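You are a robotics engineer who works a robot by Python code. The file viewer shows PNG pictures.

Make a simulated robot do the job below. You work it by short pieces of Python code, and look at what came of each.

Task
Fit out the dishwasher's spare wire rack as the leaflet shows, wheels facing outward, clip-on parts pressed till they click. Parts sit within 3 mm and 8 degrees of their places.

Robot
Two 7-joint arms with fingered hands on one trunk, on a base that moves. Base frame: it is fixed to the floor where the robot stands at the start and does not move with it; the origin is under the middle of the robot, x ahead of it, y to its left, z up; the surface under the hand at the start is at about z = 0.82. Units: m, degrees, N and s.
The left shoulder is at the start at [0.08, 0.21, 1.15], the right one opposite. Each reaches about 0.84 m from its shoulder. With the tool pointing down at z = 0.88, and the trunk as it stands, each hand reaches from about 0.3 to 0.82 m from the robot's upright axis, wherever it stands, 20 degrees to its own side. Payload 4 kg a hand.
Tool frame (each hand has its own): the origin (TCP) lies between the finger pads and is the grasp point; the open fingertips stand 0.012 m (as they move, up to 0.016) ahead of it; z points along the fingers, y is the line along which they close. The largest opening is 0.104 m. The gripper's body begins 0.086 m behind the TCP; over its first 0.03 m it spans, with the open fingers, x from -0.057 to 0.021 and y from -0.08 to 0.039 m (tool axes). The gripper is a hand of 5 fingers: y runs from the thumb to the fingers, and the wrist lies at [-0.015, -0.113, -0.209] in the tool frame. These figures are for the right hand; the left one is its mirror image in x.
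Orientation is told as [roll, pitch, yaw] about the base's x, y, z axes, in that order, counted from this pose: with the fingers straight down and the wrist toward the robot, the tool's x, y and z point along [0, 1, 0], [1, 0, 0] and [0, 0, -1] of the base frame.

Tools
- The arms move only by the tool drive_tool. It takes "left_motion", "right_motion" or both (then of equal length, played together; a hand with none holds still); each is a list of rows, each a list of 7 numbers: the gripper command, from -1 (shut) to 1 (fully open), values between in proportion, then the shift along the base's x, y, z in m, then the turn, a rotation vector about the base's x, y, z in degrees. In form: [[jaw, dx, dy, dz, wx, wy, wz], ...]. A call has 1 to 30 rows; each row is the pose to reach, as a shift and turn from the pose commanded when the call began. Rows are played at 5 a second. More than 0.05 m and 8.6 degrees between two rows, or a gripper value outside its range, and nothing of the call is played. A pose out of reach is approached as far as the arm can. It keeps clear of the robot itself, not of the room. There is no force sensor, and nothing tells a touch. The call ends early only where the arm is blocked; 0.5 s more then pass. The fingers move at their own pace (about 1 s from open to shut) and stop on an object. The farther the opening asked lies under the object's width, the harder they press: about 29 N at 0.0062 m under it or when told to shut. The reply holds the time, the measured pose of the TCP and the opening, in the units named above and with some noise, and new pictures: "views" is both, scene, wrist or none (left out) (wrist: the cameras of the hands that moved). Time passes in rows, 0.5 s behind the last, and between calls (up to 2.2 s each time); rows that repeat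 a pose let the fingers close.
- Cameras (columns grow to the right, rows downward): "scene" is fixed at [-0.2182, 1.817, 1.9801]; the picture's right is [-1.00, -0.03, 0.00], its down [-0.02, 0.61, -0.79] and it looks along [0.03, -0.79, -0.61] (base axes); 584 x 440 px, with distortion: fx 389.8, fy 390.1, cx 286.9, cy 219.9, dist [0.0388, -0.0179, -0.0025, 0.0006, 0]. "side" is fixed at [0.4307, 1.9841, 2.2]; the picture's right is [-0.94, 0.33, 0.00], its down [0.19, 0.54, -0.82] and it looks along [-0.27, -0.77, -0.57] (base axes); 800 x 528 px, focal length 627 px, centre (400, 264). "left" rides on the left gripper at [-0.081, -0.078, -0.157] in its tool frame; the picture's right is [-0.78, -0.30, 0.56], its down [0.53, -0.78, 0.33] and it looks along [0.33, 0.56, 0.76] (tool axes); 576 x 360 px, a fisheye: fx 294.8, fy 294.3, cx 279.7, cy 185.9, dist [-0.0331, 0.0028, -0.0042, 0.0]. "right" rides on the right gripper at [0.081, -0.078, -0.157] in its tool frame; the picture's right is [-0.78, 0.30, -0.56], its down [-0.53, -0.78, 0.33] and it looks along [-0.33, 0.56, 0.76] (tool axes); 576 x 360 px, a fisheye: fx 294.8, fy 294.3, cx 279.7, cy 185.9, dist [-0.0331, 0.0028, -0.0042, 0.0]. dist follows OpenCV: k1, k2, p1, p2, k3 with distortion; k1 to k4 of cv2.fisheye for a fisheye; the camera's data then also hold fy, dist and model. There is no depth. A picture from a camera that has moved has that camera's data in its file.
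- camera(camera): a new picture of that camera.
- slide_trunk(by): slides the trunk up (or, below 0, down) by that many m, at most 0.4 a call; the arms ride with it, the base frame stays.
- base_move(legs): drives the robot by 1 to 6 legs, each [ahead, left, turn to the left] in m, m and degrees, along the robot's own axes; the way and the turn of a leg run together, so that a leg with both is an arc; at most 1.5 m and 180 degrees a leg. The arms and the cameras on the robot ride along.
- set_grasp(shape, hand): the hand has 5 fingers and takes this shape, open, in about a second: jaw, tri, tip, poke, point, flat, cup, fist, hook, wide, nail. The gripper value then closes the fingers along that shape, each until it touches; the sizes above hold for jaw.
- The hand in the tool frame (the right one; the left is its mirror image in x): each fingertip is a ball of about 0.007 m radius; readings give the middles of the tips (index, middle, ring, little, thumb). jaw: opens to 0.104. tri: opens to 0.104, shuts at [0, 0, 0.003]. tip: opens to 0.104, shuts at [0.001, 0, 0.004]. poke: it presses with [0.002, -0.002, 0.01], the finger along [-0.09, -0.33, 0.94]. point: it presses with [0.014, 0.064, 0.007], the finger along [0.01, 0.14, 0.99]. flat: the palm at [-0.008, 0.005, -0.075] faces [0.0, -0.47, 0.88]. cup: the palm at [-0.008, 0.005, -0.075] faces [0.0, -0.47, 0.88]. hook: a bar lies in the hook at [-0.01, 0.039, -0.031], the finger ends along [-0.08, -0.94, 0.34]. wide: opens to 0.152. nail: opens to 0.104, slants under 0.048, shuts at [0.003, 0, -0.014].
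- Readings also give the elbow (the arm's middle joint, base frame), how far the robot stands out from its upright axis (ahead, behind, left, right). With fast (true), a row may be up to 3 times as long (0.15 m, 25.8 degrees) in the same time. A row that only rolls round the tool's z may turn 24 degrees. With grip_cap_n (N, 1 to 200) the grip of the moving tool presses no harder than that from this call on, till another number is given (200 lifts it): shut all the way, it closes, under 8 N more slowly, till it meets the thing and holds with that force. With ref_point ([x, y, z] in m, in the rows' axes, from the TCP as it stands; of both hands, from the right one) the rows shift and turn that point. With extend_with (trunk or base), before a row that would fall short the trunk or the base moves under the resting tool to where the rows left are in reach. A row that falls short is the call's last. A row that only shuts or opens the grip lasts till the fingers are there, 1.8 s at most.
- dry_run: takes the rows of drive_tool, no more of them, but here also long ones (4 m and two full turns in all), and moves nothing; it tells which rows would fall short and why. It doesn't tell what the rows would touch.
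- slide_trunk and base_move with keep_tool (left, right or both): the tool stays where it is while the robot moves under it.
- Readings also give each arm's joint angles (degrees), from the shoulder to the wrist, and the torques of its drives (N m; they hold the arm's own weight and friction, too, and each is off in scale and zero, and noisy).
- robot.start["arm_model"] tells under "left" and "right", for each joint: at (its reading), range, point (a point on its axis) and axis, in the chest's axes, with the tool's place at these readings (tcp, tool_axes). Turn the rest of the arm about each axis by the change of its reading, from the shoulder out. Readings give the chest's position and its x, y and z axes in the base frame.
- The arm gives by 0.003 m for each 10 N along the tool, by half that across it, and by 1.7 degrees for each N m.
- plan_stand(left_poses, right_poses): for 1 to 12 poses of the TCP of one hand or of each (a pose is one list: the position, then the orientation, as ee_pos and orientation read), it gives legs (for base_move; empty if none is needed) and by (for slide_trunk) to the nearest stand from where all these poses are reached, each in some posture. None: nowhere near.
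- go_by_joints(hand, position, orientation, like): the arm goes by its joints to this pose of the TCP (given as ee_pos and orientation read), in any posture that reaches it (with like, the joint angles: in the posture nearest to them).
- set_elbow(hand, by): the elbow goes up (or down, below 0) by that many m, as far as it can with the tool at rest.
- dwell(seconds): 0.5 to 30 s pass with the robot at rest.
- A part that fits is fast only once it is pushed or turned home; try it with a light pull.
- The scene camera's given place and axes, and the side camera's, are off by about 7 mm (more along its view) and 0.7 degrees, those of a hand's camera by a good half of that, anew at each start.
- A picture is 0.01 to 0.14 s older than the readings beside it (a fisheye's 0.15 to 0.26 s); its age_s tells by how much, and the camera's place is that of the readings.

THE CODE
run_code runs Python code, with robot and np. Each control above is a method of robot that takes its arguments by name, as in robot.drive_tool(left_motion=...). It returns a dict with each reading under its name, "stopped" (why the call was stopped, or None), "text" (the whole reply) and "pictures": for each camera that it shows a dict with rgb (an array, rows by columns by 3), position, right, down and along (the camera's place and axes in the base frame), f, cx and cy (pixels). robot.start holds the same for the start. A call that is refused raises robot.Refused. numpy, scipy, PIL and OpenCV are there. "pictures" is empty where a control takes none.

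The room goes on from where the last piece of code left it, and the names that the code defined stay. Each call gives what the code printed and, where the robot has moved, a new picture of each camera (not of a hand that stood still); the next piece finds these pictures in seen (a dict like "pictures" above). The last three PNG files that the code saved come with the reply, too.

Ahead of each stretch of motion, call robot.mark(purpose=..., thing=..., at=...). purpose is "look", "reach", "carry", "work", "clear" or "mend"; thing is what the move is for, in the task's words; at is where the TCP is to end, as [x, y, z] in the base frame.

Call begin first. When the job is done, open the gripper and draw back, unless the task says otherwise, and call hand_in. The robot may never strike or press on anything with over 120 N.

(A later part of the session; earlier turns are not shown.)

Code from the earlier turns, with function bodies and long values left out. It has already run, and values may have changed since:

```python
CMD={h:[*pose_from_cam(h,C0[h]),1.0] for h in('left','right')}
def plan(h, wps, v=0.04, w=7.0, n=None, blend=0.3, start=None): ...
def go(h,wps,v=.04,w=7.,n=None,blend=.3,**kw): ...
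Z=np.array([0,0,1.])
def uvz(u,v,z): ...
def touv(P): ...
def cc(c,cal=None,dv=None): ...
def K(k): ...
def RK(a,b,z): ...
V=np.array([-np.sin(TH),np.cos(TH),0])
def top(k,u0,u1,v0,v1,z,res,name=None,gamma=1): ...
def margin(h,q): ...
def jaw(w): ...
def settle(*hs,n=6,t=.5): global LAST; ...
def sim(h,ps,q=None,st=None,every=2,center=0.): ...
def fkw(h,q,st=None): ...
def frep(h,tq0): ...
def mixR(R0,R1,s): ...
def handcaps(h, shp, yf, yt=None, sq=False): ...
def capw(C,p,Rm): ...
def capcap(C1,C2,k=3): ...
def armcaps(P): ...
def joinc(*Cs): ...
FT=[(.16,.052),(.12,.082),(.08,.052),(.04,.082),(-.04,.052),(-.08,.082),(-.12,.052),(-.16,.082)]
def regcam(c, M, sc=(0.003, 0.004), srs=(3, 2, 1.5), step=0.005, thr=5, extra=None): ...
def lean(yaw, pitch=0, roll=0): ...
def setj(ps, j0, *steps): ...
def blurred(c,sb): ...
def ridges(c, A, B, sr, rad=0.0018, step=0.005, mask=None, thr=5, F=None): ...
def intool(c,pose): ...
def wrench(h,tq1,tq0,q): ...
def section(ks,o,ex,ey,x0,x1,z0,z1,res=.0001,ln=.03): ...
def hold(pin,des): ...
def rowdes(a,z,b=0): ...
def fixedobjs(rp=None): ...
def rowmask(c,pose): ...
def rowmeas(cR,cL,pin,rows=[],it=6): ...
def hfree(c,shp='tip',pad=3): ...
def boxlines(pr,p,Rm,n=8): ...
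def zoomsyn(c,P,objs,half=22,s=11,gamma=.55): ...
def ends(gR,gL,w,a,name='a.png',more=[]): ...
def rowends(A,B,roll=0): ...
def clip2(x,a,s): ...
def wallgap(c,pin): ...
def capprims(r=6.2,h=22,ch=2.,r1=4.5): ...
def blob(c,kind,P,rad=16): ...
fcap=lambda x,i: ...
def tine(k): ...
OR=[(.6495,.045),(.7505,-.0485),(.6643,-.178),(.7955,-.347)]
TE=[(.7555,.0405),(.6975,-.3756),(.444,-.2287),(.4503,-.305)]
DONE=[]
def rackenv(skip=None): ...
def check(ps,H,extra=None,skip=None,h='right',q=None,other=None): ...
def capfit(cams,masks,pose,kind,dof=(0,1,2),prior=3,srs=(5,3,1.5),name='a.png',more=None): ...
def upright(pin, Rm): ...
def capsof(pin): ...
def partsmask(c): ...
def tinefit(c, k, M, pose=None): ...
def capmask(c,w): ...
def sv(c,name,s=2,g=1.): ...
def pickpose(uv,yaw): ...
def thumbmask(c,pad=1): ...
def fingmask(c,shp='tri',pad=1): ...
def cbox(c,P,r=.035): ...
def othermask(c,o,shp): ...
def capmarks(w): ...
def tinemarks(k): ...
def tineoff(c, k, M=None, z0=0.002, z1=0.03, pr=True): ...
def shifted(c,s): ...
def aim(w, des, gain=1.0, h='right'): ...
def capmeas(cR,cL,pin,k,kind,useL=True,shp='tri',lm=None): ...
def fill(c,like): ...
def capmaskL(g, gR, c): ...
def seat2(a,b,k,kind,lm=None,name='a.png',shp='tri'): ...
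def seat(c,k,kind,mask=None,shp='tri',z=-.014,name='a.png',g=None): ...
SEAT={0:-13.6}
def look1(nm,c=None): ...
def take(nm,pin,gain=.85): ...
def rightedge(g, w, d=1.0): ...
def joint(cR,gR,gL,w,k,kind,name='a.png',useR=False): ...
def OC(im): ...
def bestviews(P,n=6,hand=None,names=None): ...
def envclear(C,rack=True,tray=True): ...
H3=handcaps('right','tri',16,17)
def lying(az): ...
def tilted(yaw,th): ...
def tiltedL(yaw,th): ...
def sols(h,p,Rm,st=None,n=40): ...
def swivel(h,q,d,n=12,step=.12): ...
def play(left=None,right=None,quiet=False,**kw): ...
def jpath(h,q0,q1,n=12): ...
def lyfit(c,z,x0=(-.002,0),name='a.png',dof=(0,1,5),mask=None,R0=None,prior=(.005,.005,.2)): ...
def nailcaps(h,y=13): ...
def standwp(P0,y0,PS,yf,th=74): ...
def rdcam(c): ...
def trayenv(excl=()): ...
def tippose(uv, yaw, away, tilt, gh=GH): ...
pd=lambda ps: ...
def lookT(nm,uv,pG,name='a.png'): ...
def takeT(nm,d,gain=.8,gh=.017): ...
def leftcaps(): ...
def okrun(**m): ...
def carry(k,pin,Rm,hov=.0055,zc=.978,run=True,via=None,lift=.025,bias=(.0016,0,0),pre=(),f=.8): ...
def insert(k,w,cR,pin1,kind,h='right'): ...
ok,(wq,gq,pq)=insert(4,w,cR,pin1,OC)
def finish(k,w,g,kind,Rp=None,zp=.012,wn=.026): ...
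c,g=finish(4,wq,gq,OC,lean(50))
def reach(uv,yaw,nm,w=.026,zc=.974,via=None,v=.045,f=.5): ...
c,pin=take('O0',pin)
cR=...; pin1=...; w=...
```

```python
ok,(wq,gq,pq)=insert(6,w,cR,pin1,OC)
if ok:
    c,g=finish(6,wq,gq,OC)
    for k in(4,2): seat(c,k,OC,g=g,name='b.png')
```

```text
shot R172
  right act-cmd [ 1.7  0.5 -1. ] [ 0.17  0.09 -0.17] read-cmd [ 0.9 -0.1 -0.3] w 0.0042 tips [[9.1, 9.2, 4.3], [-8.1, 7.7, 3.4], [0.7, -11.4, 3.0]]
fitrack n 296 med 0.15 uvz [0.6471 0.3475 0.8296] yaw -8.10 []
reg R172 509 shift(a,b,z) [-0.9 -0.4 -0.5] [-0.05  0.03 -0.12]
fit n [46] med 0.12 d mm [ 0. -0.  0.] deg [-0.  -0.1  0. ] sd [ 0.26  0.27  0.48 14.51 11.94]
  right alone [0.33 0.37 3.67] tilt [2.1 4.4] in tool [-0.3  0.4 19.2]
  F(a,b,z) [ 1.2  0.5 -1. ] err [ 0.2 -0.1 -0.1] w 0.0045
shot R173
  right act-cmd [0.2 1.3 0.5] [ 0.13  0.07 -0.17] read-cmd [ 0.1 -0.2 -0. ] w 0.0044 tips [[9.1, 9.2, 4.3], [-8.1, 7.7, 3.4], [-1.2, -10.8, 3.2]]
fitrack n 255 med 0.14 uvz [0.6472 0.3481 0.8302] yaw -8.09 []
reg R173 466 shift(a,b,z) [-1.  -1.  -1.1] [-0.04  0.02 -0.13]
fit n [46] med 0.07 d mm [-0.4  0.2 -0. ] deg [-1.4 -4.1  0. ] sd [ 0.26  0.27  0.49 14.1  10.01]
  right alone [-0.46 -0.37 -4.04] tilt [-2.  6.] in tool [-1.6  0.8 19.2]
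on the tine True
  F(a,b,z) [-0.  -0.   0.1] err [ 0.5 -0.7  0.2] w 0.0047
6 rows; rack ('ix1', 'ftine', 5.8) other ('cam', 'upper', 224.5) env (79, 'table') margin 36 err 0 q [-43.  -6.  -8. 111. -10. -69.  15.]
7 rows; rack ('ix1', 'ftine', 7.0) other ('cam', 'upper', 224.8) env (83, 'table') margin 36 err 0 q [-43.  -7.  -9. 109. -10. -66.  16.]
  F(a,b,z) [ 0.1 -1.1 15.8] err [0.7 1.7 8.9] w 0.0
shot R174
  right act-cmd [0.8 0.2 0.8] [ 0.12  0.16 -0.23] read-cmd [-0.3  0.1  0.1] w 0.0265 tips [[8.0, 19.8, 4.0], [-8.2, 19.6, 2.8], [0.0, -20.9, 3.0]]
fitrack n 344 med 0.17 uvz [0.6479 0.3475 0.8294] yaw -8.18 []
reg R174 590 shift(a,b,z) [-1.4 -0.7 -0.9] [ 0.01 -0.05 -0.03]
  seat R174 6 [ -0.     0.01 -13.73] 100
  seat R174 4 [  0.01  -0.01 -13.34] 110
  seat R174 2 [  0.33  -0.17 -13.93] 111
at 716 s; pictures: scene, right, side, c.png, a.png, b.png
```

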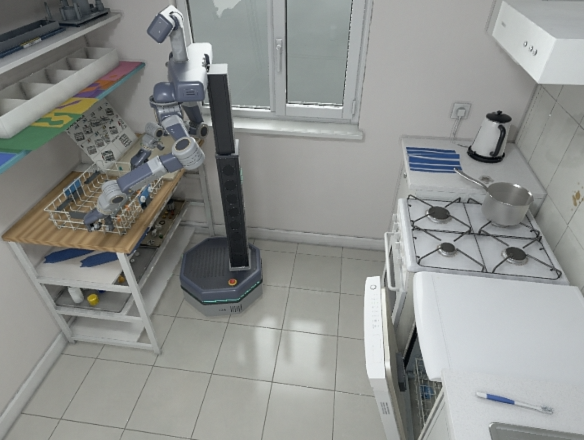

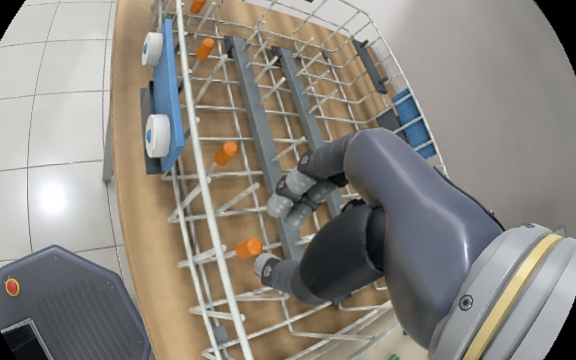

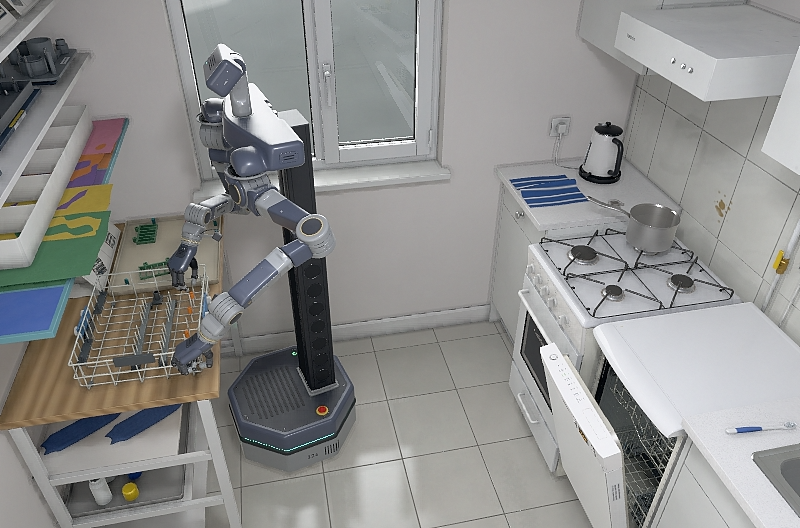

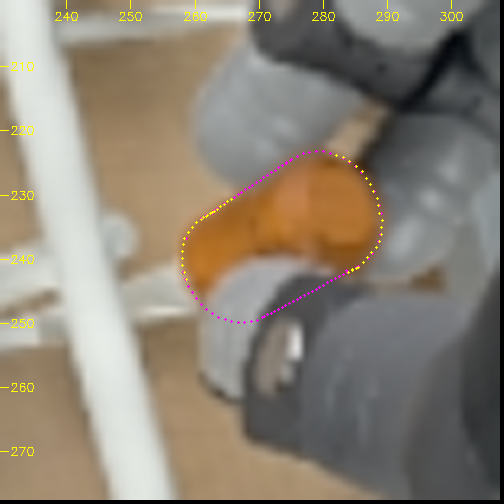

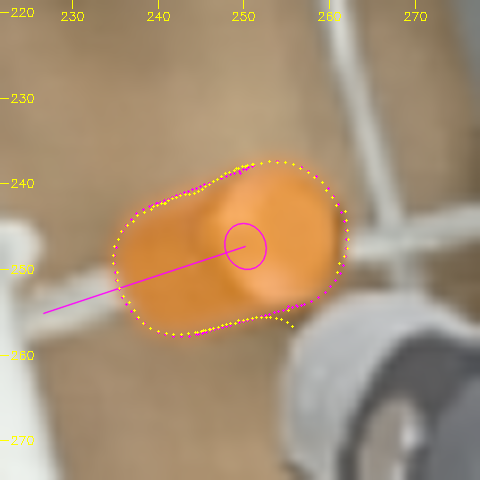

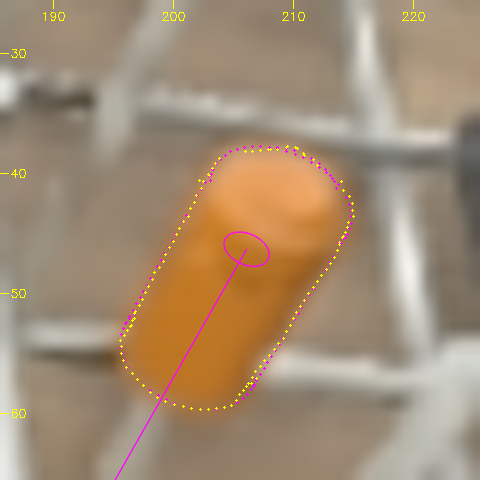

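```python
for k in('R133','R134','L128'):
    w=capfit([rdcam(k)],[None],(uvz(*TE[0],.824),np.eye(3)),'teal',dof=(0,1),prior=6,srs=(6,3,1.5),name='c.png');print(k,touv(w[0]).round(4))
    if k=='R134': TE[0]=tuple(touv(w[0])[:2])
c,pin=reach(TE[0],44,'T0',via=uvz(.69,.09,.968))
```

```text
fit n [110] med 0.19 d mm [-0.7 -0.5  0. ] deg [0. 0. 0.] sd [0.1  0.08]
R133 [0.7549 0.04   0.824 ]
fit n [115] med 0.17 d mm [-1.4 -0.1  0. ] deg [0. 0. 0.] sd [0.08 0.06]
R134 [0.7541 0.0402 0.824 ]
fit n [117] med 0.23 d mm [ 0.8 -0.8  0. ] deg [0. 0. 0.] sd [0.11 0.08]
L128 [0.755  0.0395 0.824 ]
16 rows; rack ('ix0', 'ftine', 13.3) other ('cam', 'upper', 184.6) env (33, 'table') margin 27 err 0 q [ -9.  10.  20.  83.  23. -66. -48.]
tray ('ix1', 'wall', 26.2)
right t 719.9 pos [0.7534, -0.0396, 0.844] [-0.1, -0.1, 38.0] err mm [0.1 2.6 0. ] deg [-0.  -0.1  0.2] w 0.0267 q [-16.4, 9.9, 28.7, 83.8, 22.5, -66.4, -49.1]
shot R175
  right act-cmd [0.6 2.6 1.7] [ 0.07 -0.3   0.16] read-cmd [-0.1  2.5  0.2] w 0.0267 tips [[8.0, 19.8, 4.0], [-8.2, 19.6, 2.8], [0.0, -20.9, 3.0]]
fit n [96] med 0.24 d mm [-3.8 -0.2  0. ] deg [0. 0. 0.] sd [0.07 0.07]
cap in tool [-3.8  0.8 20.2]
at 720 s; pictures: scene, right, side, c.png, a.png
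```

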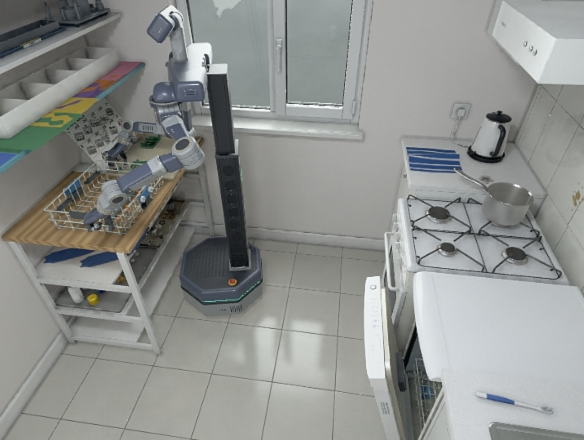

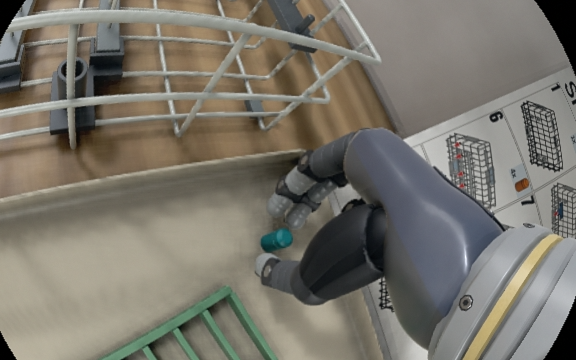

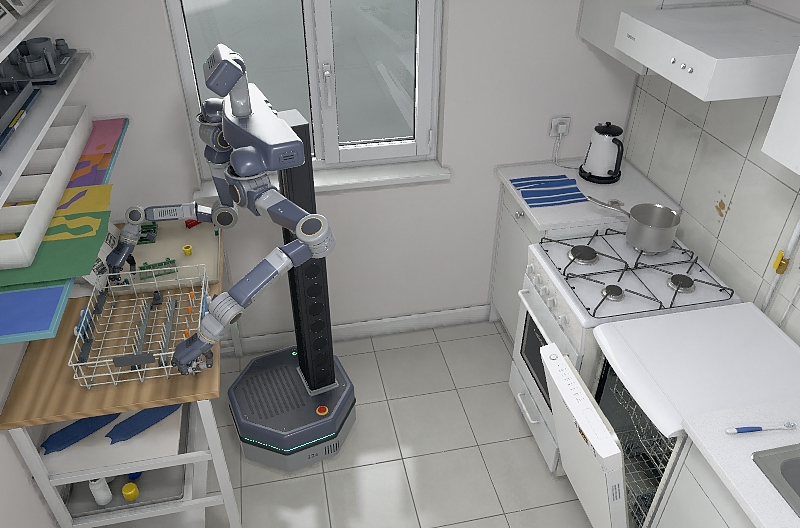

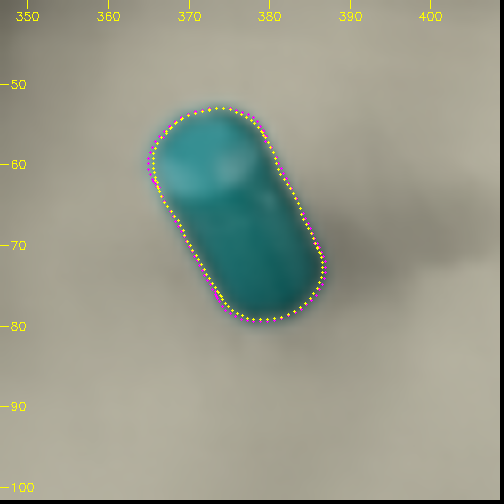

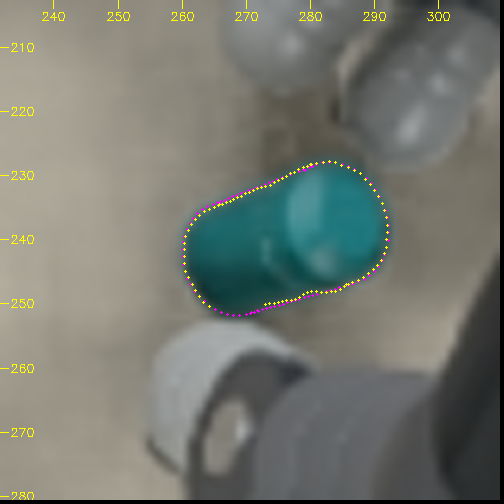

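```python
c,pin=take('T0',pin)
if .002<c['w']<.008 and np.abs(np.degrees(pin[1][:2,2])).max()<7:
    if carry(1,pin,lean(52),via=uvz(.715,.05,.976),bias=(.001,0,0),zc=.982):
        cR=settle('right');w,pin1,gR,_=capmeas(cR,None,pin,1,'teal')
```

```text
right t 722.8 pos [0.7546, -0.0433, 0.8437] [-0.1, -0.1, 38.0] err mm [-0.5  1.5 -0.1] deg [-0.  -0.1  0.2] w 0.0062 q [-15.8, 10.4, 29.0, 83.3, 22.6, -66.6, -50.0]
shot R176
  right act-cmd [0.7 2.3 0.5] [-0.01 -0.22  0.2 ] read-cmd [-0.6  1.5 -0.1] w 0.0055 tips [[8.7, 10.4, 3.7], [-8.9, 9.5, 4.0], [-0.3, -11.8, 2.5]]
fit n [51] med 0.07 d mm [-0.   0.9 -0. ] deg [ 5.3 -0.7  0. ] sd [ 0.21  0.22  0.39 13.68 10.8 ]
cap in tool [-0.2  0.8 19.6] [0.7 5.3]
21 rows; rack ('cap', 'top', 21.1) other ('cam', 'cam', 115.3) env (26, 'table') margin 25 err 0 q [-56.  38. -15.  63. -10. -69.  34.]
tray ('md1', 'wall', 32.5)
right t 728.1 pos [0.5712, 0.4121, 0.9363] [0.0, -0.2, 43.6] err mm [ 0.1  1.  -0.6] deg [ 0.1 -0.1 -0.2] w 0.0037 q [-63.1, 37.8, -2.2, 63.0, -16.3, -67.7, 29.7]
shot R177
  right act-cmd [ 1.4  1.  -0.1] [ 0.09 -0.14 -0.24] read-cmd [ 0.1  1.  -0.6] w 0.0037 tips [[8.7, 10.4, 3.7], [-8.3, 8.0, 4.3], [0.1, -10.3, 3.1]]
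fitrack n 157 med 0.21 uvz [0.6484 0.3463 0.8307] yaw -8.13 []
reg R177 261 shift(a,b,z) [-1.8  0.4 -1.6] [ 0.14  0.05 -0.05]
fit n [49] med 0.11 d mm [-0.1  0.6  0. ] deg [-2.4  3.2  0. ] sd [ 0.26  0.28  0.49 17.19 13.02]
  right alone [0.7  2.85 3.81] tilt [3.8 0.5] in tool [ 0.3  1.9 19.7]
at 729 s; pictures: scene, right, side, c.png, a.png
```

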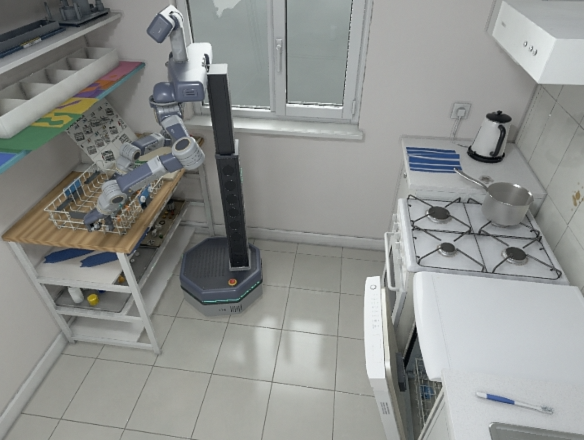

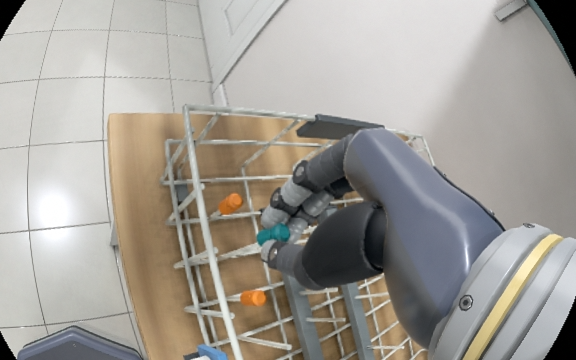

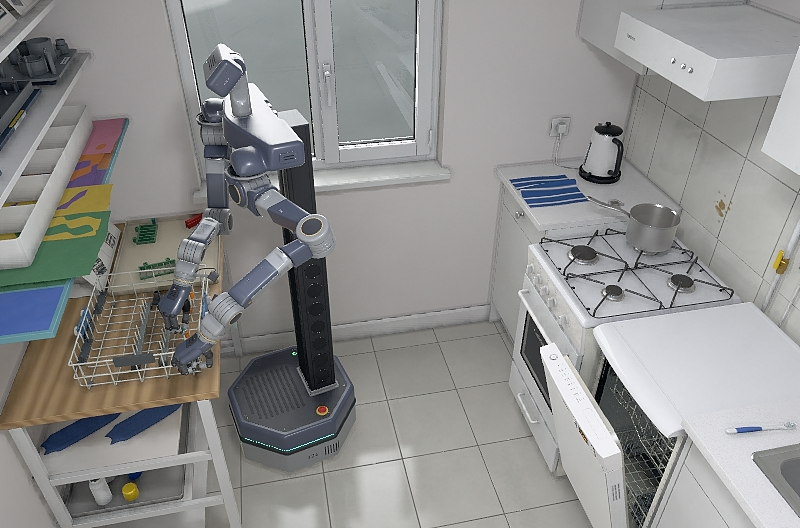

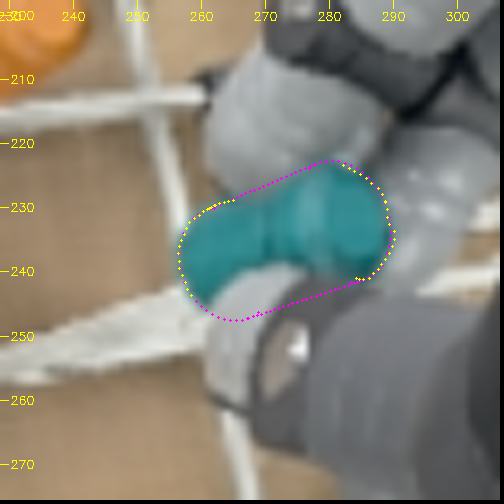

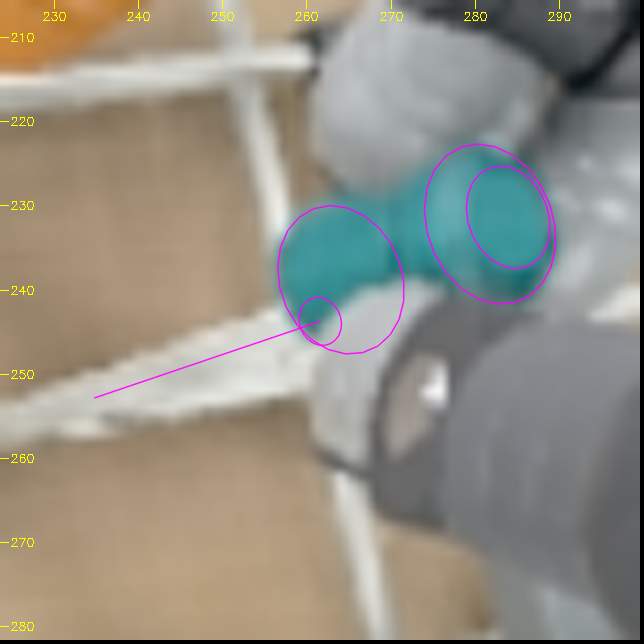

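```python
ok,(wq,gq,pq)=insert(1,w,cR,pin1,'teal')
if ok:
    c,g=finish(1,wq,gq,'teal')
    for k in(0,2): seat(c,k,OC,g=g,name='b.png',mask=hfree(c,'tri')[0])
```

```text
shot R178
  right act-cmd [ 1.5  0.7 -0.1] [ 0.09 -0.2  -0.28] read-cmd [ 0.9  1.2 -1. ] w 0.0037 tips [[8.7, 10.4, 3.7], [-8.3, 8.0, 4.3], [0.1, -10.3, 3.1]]
fitrack n 154 med 0.17 uvz [0.6486 0.346  0.8309] yaw -8.26 []
reg R178 269 shift(a,b,z) [-2.2  0.4 -1.7] [0.12 0.1  0.04]
fit n [48] med 0.08 d mm [-0.  -0.1  0. ] deg [0.2 0.2 0. ] sd [ 0.26  0.28  0.49 15.62 12.11]
  right alone [-0.25  0.05  1.93] tilt [4.  0.6] in tool [ 0.3  1.8 19.7]
  F(a,b,z) [-0.4 -1.   0.8] err [ 0.6  0.7 -0.2] w 0.0036
shot R179
  right act-cmd [1.  2.1 0.5] [ 0.18 -0.2  -0.22] read-cmd [ 0.6  0.6 -0.3] w 0.0036 tips [[8.7, 10.4, 3.7], [-8.3, 8.0, 4.3], [0.1, -10.3, 3.1]]
fitrack n 156 med 0.19 uvz [0.6482 0.3482 0.8306] yaw -8.14 []
reg R179 261 shift(a,b,z) [-1.5 -1.5 -1.5] [ 0.07  0.1  -0.03]
fit n [50] med 0.14 d mm [-0.3  0.2  0. ] deg [ 0.7 -0.4  0. ] sd [ 0.26  0.28  0.49 16.13 12.72]
  right alone [ 0.3  -0.66 -4.18] tilt [4.1 1.3] in tool [-0.   1.9 19.8]
on the tine True
  F(a,b,z) [ 2.4  1.1 -1.2] err [ 1.5  1.2 -0.6] w 0.0036
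6 rows; rack ('thIP', 'top', 19.0) other ('cam', 'cam', 116.5) env (110, 'table') margin 45 err 0 q [-57.  38. -12.  64. -12. -69.  32.]
7 rows; rack ('th1', 'top', 25.6) other ('cam', 'cam', 116.6) env (112, 'table') margin 45 err 0 q [-57.  37. -13.  62. -11. -67.  33.]
  F(a,b,z) [-1.7 -4.7 15. ] err [-1.4  0.7  8.2] w 0.0001
shot R180
  right act-cmd [ 3.   0.9 -1.5] [-0.01 -0.12 -0.34] read-cmd [ 0.5 -0.3 -0.3] w 0.0236 tips [[9.7, 20.0, 4.5], [-8.4, 20.3, 3.3], [0.3, -20.7, 3.7]]
fitrack n 171 med 0.18 uvz [0.6492 0.3474 0.8295] yaw -8.33 []
reg R180 287 shift(a,b,z) [-3.  -1.2 -0.5] [0.1  0.06 0.12]
  seat R180 1 [  0.01  -0.06 -13.72] 97
  seat R180 0 [  0.03  -0.07 -13.65] 105
  seat R180 2 [  0.03   0.13 -13.88] 110
at 739 s; pictures: scene, right, side, c.png, a.png, b.png
```

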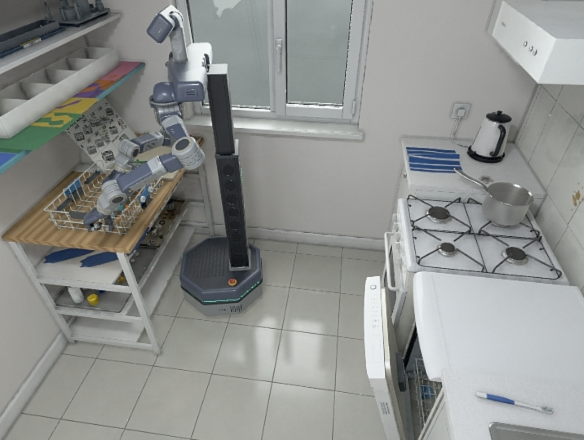

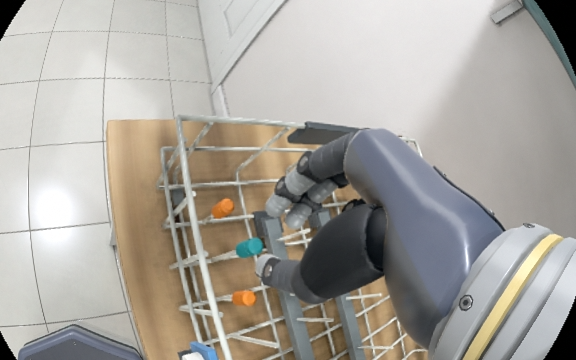

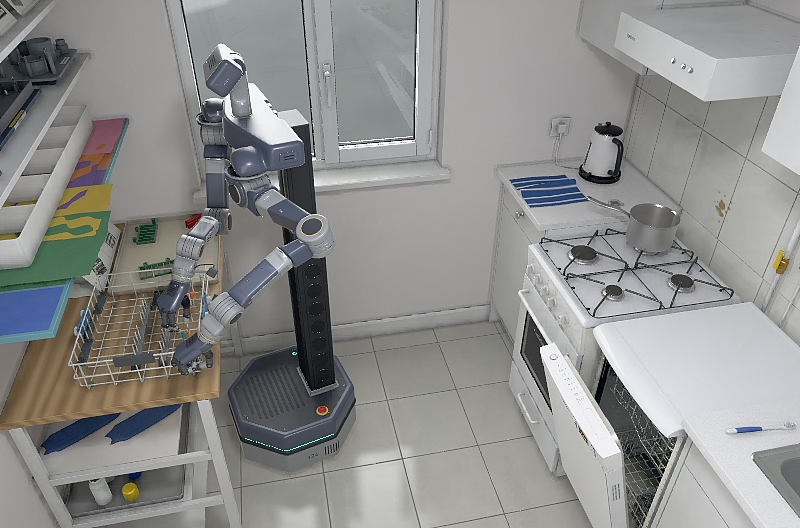

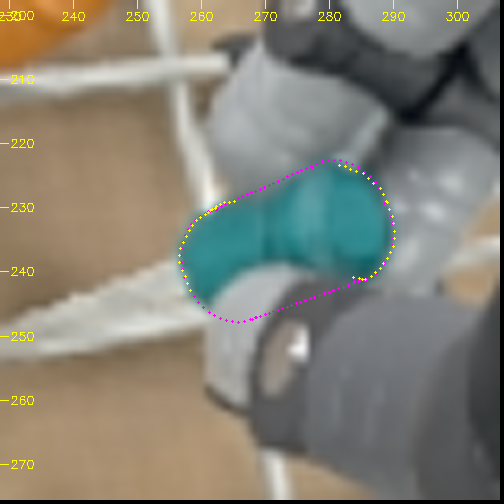

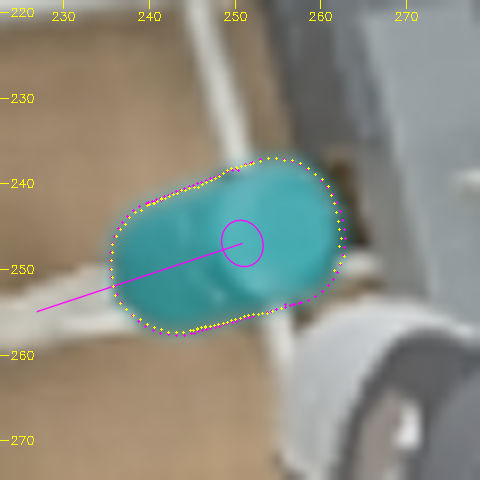

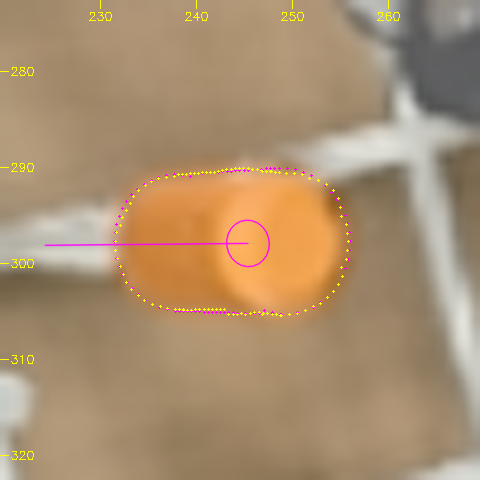

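```python
for k in('R84','R33','R11'):
    try: w=capfit([K(k)],[None],(uvz(*TE[1],.824),np.eye(3)),'teal',dof=(0,1),prior=6,srs=(6,3,1.5),name='c.png');print(k,touv(w[0]).round(4))
    except Exception as e: print(e)
shelfB=(['shelfB']*2,np.array([uvz(.675,-.352,.8285),uvz(.678,-.352,.8285)]),np.array([uvz(.745,-.352,.8285),uvz(.678,-.225,.8285)]),np.array([.0045]*2))
def topath(pG,Rm,via,f=.45,hov=.024,zc=.978,pre=()):
    p=CMD['right'][0];R0=CMD['right'][1]
    return plan('right',[(p*[1,1,0]+Z*max(zc,p[2]+.012),None,None,.025),(via,mixR(R0,Rm,f),None)]+list(pre)+[(pG-Rm[:,2]*.06,Rm,None),(pG-Rm[:,2]*hov,None,None,.014)],v=.045,w=7.5,blend=.35)
for nm,uv,away,yaws in(('T1',TE[1],90,(0,8,16)),('T2',TE[2],0,(60,72,85,-60,-72,-85)),('T3',TE[3],0,(40,50,60,-45,-60,-75))):
    E=joinc(trayenv([nm]),shelfB)
    for yaw in yaws:
        for tl in(5,10):
            pG,Rm=tippose(uv,yaw,away,tl,.017);ps=topath(pG,Rm,uvz(min(uv[0]+.08,.64),.05,.975),hov=0);o=sim('right',ps,every=0,center=.01);q,P,_,_=o[-1]
            print(nm,yaw,tl,[capcap(capw(handcaps('right','tri',yf,yt),pG,Rm),E,1)[0] for yf,yt in((8,11.5),(16.5,18))],q.round(),min(round(margin('right',x[0])) for x in o),'err %.0f'%(np.linalg.norm(fkw('right',q)[0]-pG)*1e3),min(envclear(joinc(capw(H3,x[2],x[3]),armcaps(x[1])),False,False) for x in o[-6:]))
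```

```text
fit n [115] med 0.12 d mm [-0.1 -0.7  0. ] deg [0. 0. 0.] sd [0.06 0.09]
R84 [ 0.6974 -0.3763  0.824 ]
fit n [95] med 0.19 d mm [ 1.3 -2.8  0. ] deg [0. 0. 0.] sd [0.15 0.25]
R33 [ 0.6991 -0.3783  0.824 ]
fit n [96] med 0.18 d mm [ 4.7 -5.3  0. ] deg [0. 0. 0.] sd [0.35 0.82]
R11 [ 0.7027 -0.3803  0.824 ]
T1 0 5 [('md0', 'wall', -1.4), ('md0', 'wall', -1.3)] [ 27.  27.  59.  72.  11. -72. -77.] 22 err 0 (33, 'table')
T1 0 10 [('md0', 'wall', 0.6), ('md0', 'wall', 0.6)] [ 22.  24.  60.  76.  12. -67. -77.] 22 err 0 (33, 'table')
T1 8 5 [('md0', 'wall', -0.4), ('md0', 'wall', 0.7)] [ 32.  30.  56.  69.  11. -76. -85.] 22 err 0 (27, 'rwall')
T1 8 10 [('md0', 'wall', 1.5), ('md0', 'wall', 2.5)] [ 27.  27.  57.  73.  12. -72. -85.] 22 err 0 (32, 'table')
T1 16 5 [('md0', 'wall', 0.7), ('th0', 'wall', 1.2)] [ 36.  32.  52.  65.  11. -81. -92.] 21 err 0 (12, 'rwall')
T1 16 10 [('md0', 'wall', 2.5), ('ix0', 'shelfB', 1.5)] [ 31.  29.  54.  70.  11. -77. -92.] 23 err 0 (32, 'table')
T2 60 5 [('th0', 'wall', -0.8), ('th0', 'wall', -3.4)] [-23. -45.  65.  95.  76. -84. -98.] 10 err 0 (32, 'table')
T2 60 10 [('th0', 'wall', 1.1), ('th0', 'wall', -1.3)] [-28. -45.  67.  94.  74. -86. -92.] 11 err 0 (31, 'table')
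T2 72 5 [('ix0', 'wall', -0.5), ('th0', 'wall', -0.3)] [ -30.  -46.   67.   92.   77.  -88. -105.] 12 err 0 (33, 'table')
T2 72 10 [('ix0', 'wall', 1.3), ('th0', 'wall', 1.5)] [-36. -46.  69.  91.  76. -90. -99.] 13 err 0 (32, 'table')
T2 85 5 [('ix0', 'wall', -2.2), ('ix0', 'wall', -1.7)] [ -38.  -48.   68.   89.   78.  -92. -112.] 14 err 0 (33, 'table')
T2 85 10 [('ix0', 'wall', -0.3), ('ix0', 'wall', 0.2)] [ -44.  -48.   69.   87.   78.  -93. -107.] 14 err 0 (32, 'table')
T2 -60 5 [('th0', 'wall', -1.0), ('th0', 'wall', -3.7)] [ -3. -54.  18. 119. -22. -57.  75.] 5 err 0 (32, 'table')
T2 -60 10 [('th0', 'wall', 0.8), ('th0', 'wall', -1.7)] [ -4. -49.  20. 119. -19. -65.  68.] 8 err 0 (31, 'table')
T2 -72 5 [('md0', 'wall', -0.3), ('th0', 'wall', -0.8)] [ -2. -48.  16. 118. -25. -68.  83.] 9 err 0 (33, 'table')
T2 -72 10 [('md0', 'wall', 1.5), ('th0', 'wall', 1.0)] [ -1. -44.  17. 117. -24. -75.  77.] 10 err 0 (32, 'table')
T2 -85 5 [('md0', 'wall', -2.0), ('md0', 'wall', -1.3)] [  4. -41.  13. 117. -29. -78.  88.] 9 err 0 (33, 'table')
T2 -85 10 [('md0', 'wall', -0.1), ('md0', 'wall', 0.6)] [  5. -37.  13. 115. -29. -84.  82.] 6 err 0 (32, 'table')
T3 40 5 [('th0', 'wall', 2.7), ('th0', 'wall', -1.5)] [-25. -44.  78.  86.  77. -81. -91.] 9 err 0 (24, 'rwall')
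T3 40 10 [('th0', 'wall', 4.7), ('th0', 'wall', 0.8)] [-29. -44.  79.  86.  74. -83. -85.] 10 err 0 (24, 'rwall')
T3 50 5 [('th0', 'wall', 4.2), ('th0', 'wall', 0.5)] [-31. -45.  79.  83.  79. -85. -98.] 10 err 0 (12, 'rwall')
T3 50 10 [('th0', 'wall', 6.1), ('th0', 'wall', 2.6)] [-35. -45.  80.  82.  76. -86. -93.] 11 err 0 (12, 'rwall')
T3 60 5 [('th0', 'wall', 5.9), ('th0', 'wall', 2.9)] [ -37.  -47.   80.   80.   80.  -88. -105.] 11 err 0 (3, 'rwall')
T3 60 10 [('th0', 'wall', 7.7), ('th0', 'wall', 4.9)] [ -41.  -47.   81.   79.   78.  -90. -100.] 12 err 0 (3, 'rwall')
T3 -45 5 [('th0', 'wall', 3.2), ('th0', 'wall', -0.9)] [  4. -48.  40. 111.  14. -42.  22.] 1 err 0 (32, 'table')
T3 -45 10 [('th0', 'wall', 5.1), ('th0', 'wall', 1.3)] [ -1. -46.  42. 112.  10. -51.  25.] 4 err 0 (31, 'table')
T3 -60 5 [('th0', 'wall', 5.6), ('th0', 'wall', 2.5)] [ -0. -48.  36. 113.  -4. -51.  52.] 2 err 0 (32, 'table')
T3 -60 10 [('th0', 'wall', 7.4), ('th0', 'wall', 4.5)] [ -2. -44.  38. 112.  -5. -59.  48.] 7 err 0 (31, 'table')
T3 -75 5 [('md0', 'wall', 6.0), ('th0', 'wall', 6.7)] [ -1. -43.  34. 112. -13. -63.  68.] 8 err 0 (33, 'table')
T3 -75 10 [('md0', 'wall', 7.8), ('th0', 'wall', 8.5)] [ -3. -38.  35. 112. -14. -70.  63.] 9 err 0 (32, 'table')
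at 739 s; pictures: c.png
```

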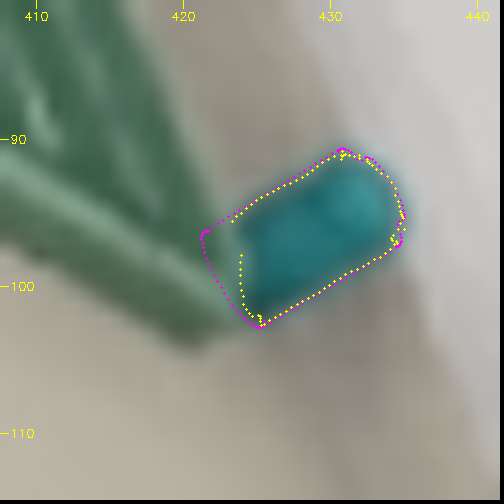

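```python
def hoverT(nm,uv,yaw,away,tl,via,f=.45,pre=(),w=.019,run=True):
    pG,Rm=tippose(uv,yaw,away,tl,.017);ps=setj(topath(pG,Rm,via,f,pre=pre),CMD['right'][2],(6,jaw(w)));check(ps,H3)
    if okrun(right=ps) and run:
        robot.mark(purpose='reach',thing='teal cap',at=pG.tolist());play(right=ps,grip_cap_n=200);c=settle('right');g=rdcam(c)
        w_=capfit([g],[thumbmask(c)],(uvz(*uv,.824),np.eye(3)),'teal',dof=(0,1),prior=5,srs=(6,3,1.5));uv=tuple(touv(w_[0])[:2]);print(uv);top(g,uv[0]-.05,uv[0]+.05,uv[1]-.05,uv[1]+.05,.840,.00012,'c.png',gamma=.8);return c,uv
TE[1]=(.6974,-.3763)
c,uv=hoverT('T1',TE[1],12,90,10,uvz(.63,.05,.975))
```

```text
25 rows; rack ('md0', 'top', 28.5) other ('cam', 'cam', 114.2) env (43, 'rwall') margin 21 err 0 q [ 33.  25.  46.  76.  15. -78. -82.]
right t 745.5 pos [0.6505, -0.4427, 0.8685] [-9.5, 2.3, 5.7] err mm [-2.  -0.9 -0.4] deg [0.3 0.3 0.1] w 0.0193 q [25.0, 29.2, 60.2, 76.9, 8.8, -79.7, -88.0]
shot R181
  right act-cmd [-0.5 -0.7  0.5] [ 0.07  0.08 -0.01] read-cmd [-2.1 -0.9 -0.4] w 0.0193 tips [[7.6, 15.6, 3.7], [-8.9, 17.0, 4.1], [0.2, -17.2, 3.2]]
fit n [82] med 0.20 d mm [-0.6 -0.7  0. ] deg [0. 0. 0.] sd [0.08 0.08]
(np.float64(0.6968977770724649), np.float64(-0.3770889062373957))
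at 746 s; pictures: scene, right, side, a.png, c.png
```

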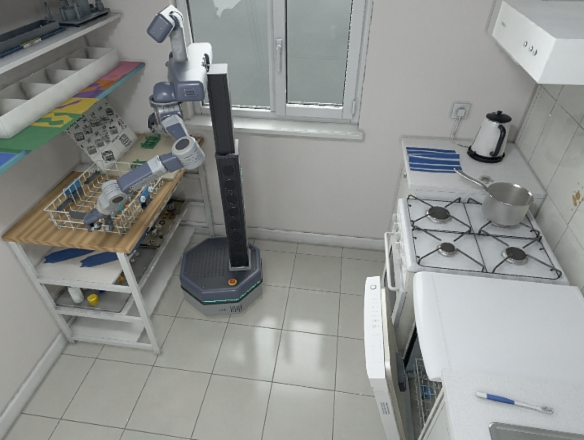

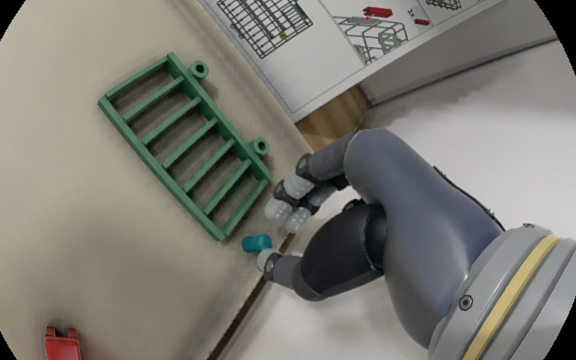

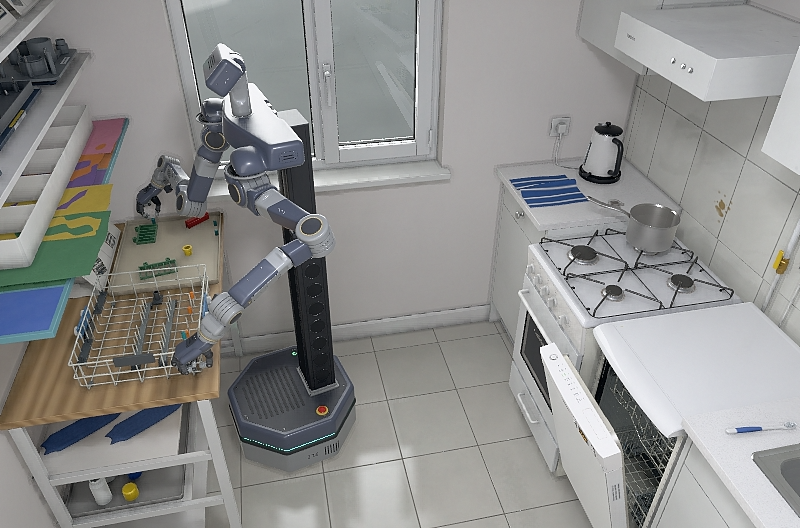

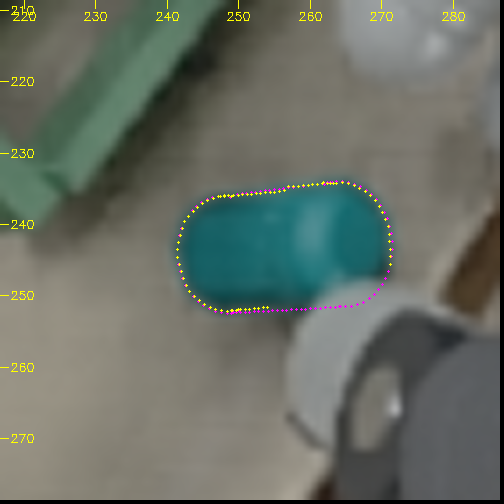

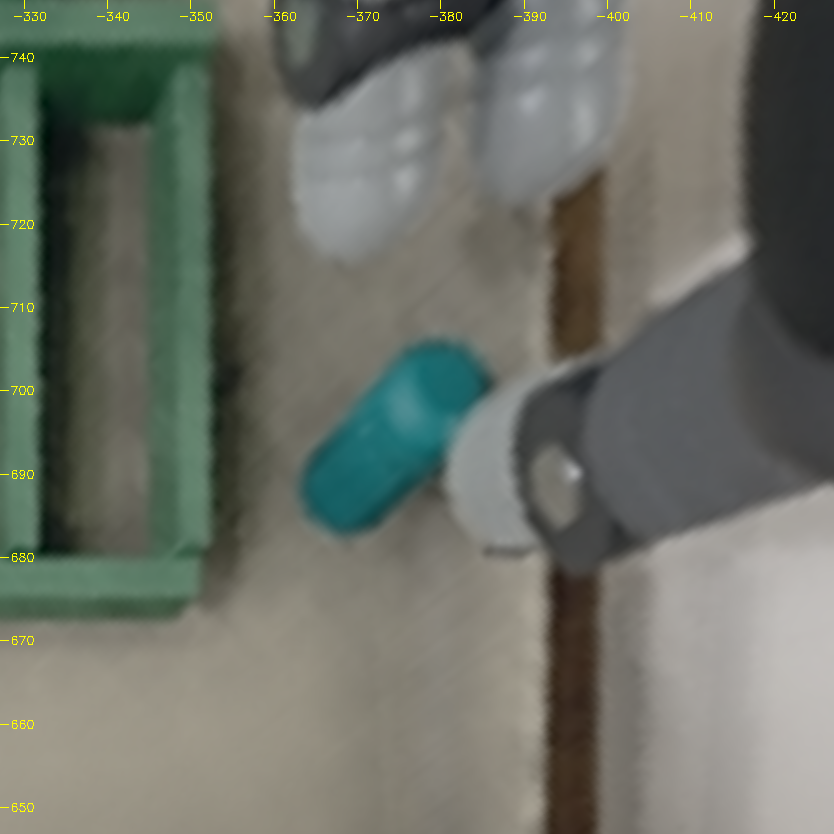

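```python
def downT(nm,c,uv,yaw,away,tl):
    pG,Rm=tippose(uv,yaw,away,tl,.0168);tq0=c['tq'].copy();e=c['read'][0]-CMD['right'][0]
    go('right',[(pG-e*.6,Rm,None)],n=5);frep('right',tq0);return lookT(nm,uv,pG)
c,d=downT('T1',c,uv,12,90,10)
```

```text
right t 747.2 pos [0.6532, -0.4465, 0.8444] [-9.5, 2.1, 5.7] err mm [ 0.5 -0.3 -1. ] deg [0.3 0.1 0.1] w 0.0193 q [26.4, 28.9, 60.1, 72.2, 9.5, -75.8, -90.0]
  F(a,b,z) [-0.3  0.2  0.6] err [ 0.6 -0.2 -1. ] w 0.0193
shot R182
  right act-cmd [0.8 1.1 1.3] [ 0.2   0.12 -0.01] read-cmd [ 0.3 -0.4 -0.8] w 0.0193 tips [[7.6, 15.6, 3.7], [-8.9, 17.0, 4.1], [0.2, -17.2, 3.2]]
fit n [85] med 0.21 d mm [ 0.9 -0.1  0. ] deg [0. 0. 0.] sd [0.07 0.07]
to go (tool) [-0.3 -0.7 -0.4] uvz [-0.6 -0.4  0.5]
at 748 s; pictures: scene, right, side, a.png
```

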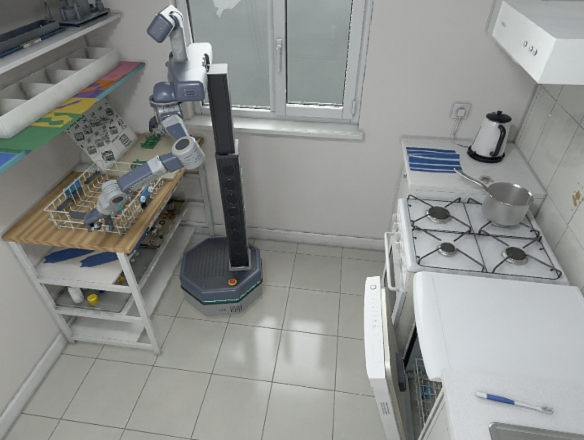

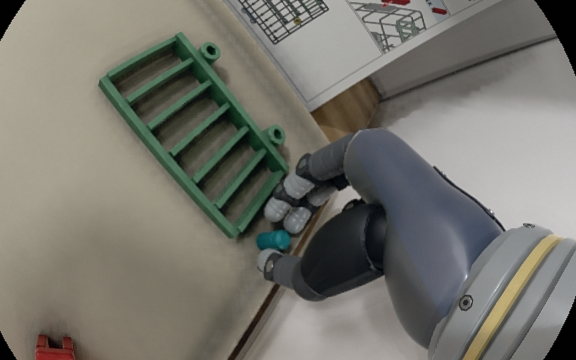

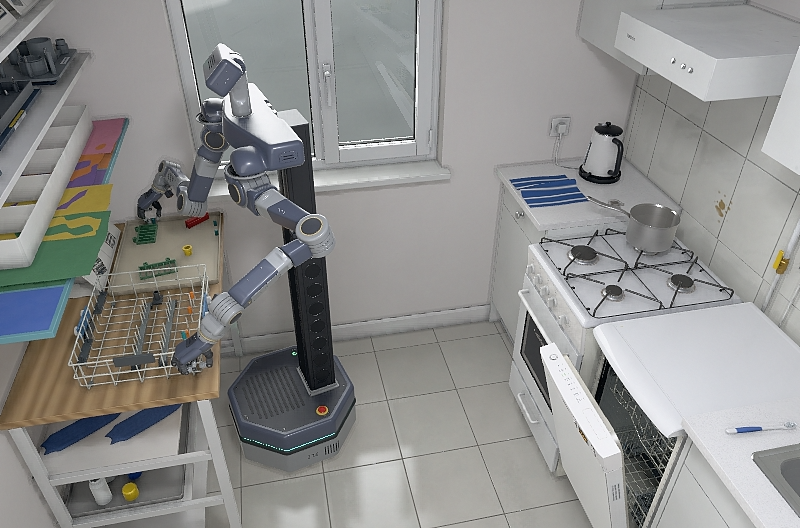

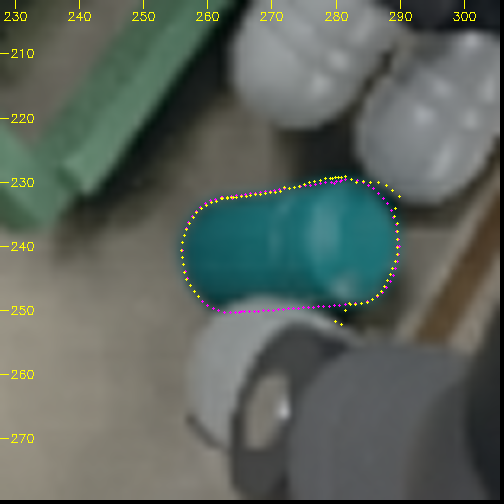

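```python
c,pin=takeT('T1',d*0,gh=.0165)
for k in(3,):
    E=rackenv(k);t=tine(k)
    for yaw in(35,45,55,65):
        Rm=upright(pin,lean(yaw));p=RK(t[0],t[1],t[2]-.012)-Rm@pin[0];print(k,yaw,capcap(capw(handcaps('right','tri',16,17),p,Rm),E,1))
```

```text
right t 748.8 pos [0.653, -0.4467, 0.8447] [-9.6, 2.1, 5.6] err mm [ 0.3 -0.5 -0.7] deg [ 0.2  0.  -0. ] w 0.0036 q [26.4, 28.9, 60.1, 72.3, 9.5, -75.8, -89.9]
shot R183
  right act-cmd [0.8 1.1 1.3] [ 0.2   0.12 -0.01] read-cmd [ 0.3 -0.5 -0.8] w 0.0045 tips [[7.6, 5.6, 2.9], [-8.2, 10.5, 4.3], [1.0, -10.7, 2.7]]
fit n [35] med 0.07 d mm [-1.5 -0.6 -0. ] deg [-2.8  7.4  0. ] sd [ 0.36  0.37  0.69 19.72 16.33]
cap in tool [ 0.   0.9 19.9] [-7.4 -2.7]
3 35 [('thIP', 'top', 11.9)]
3 45 [('th1', 'top', 14.3)]
3 55 [('th1', 'top', 17.4)]
3 65 [('th1', 'top', 21.0)]
at 749 s; pictures: scene, right, side, a.png
```

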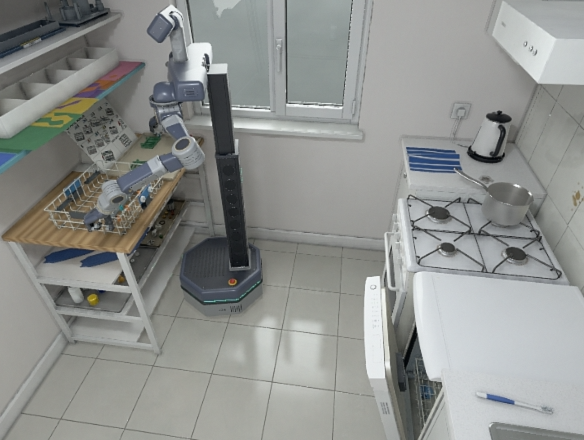

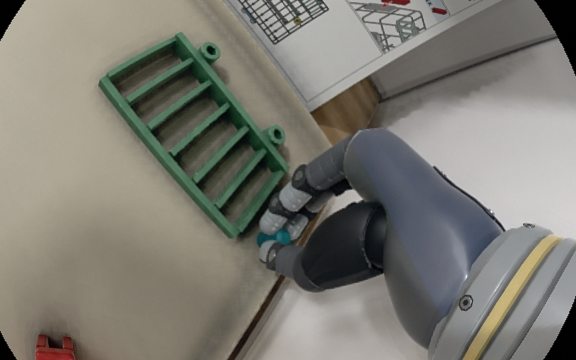

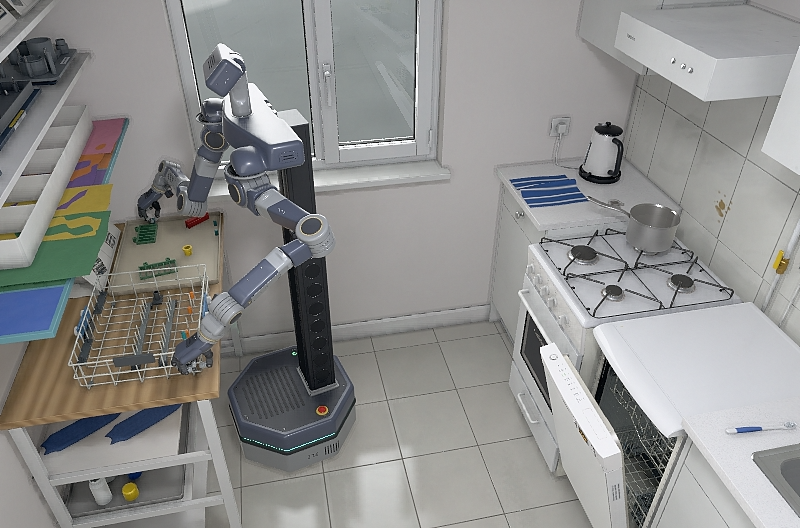

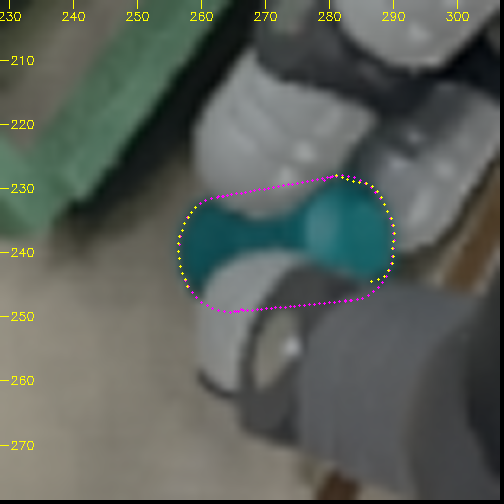

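```python
Rm=upright(pin,lean(52));R0=CMD['right'][1];p=CMD['right'][0]
if carry(3,pin,Rm,lift=0,pre=[(p+Z*.03+V*.004,None,None,.012),(uvz(.67,-.22,.92),mixR(R0,Rm,.35),None)],bias=(.001,-.001,0),zc=.982):
    cR=settle('right');w,pin1,gR,_=capmeas(cR,None,pin,3,'teal')
```

```text
27 rows; rack ('cap', 'top', 24.9) other ('fore', 'upper', 127.3) env (27, 'table') margin 23 err 0 q [-55.  28. -14.  79. -16. -80.  28.]
tray ('md0', 'wall', 3.1)
right t 755.8 pos [0.5586, 0.3339, 0.9353] [-7.3, 2.7, 43.5] err mm [ 0.   0.5 -1.7] deg [ 0.1  0.1 -0.1] w 0.0038 q [-65.6, 27.6, 0.8, 79.4, -21.3, -78.8, 24.0]
shot R184
  right act-cmd [ 0.6 -0.3  0.2] [ 0.14  0.1  -0.24] read-cmd [-0.2  0.6 -1.5] w 0.0038 tips [[8.9, 6.1, 4.2], [-8.5, 11.0, 4.5], [1.0, -10.7, 2.7]]
fitrack n 273 med 0.17 uvz [0.6481 0.3462 0.8309] yaw -8.17 []
reg R184 469 shift(a,b,z) [-1.5  0.5 -2.3] [ 0.08 -0.06 -0.03]
fit n [36] med 0.08 d mm [-0.2 -0.3 -0. ] deg [ 0.7 -1.3  0. ] sd [ 0.26  0.27  0.49 17.24 14.  ]
  right alone [ 0.2  -1.2   3.41] tilt [-0.5  1.1] in tool [-0.4  0.5 19.9]
at 756 s; pictures: scene, right, side, c.png, a.png
```

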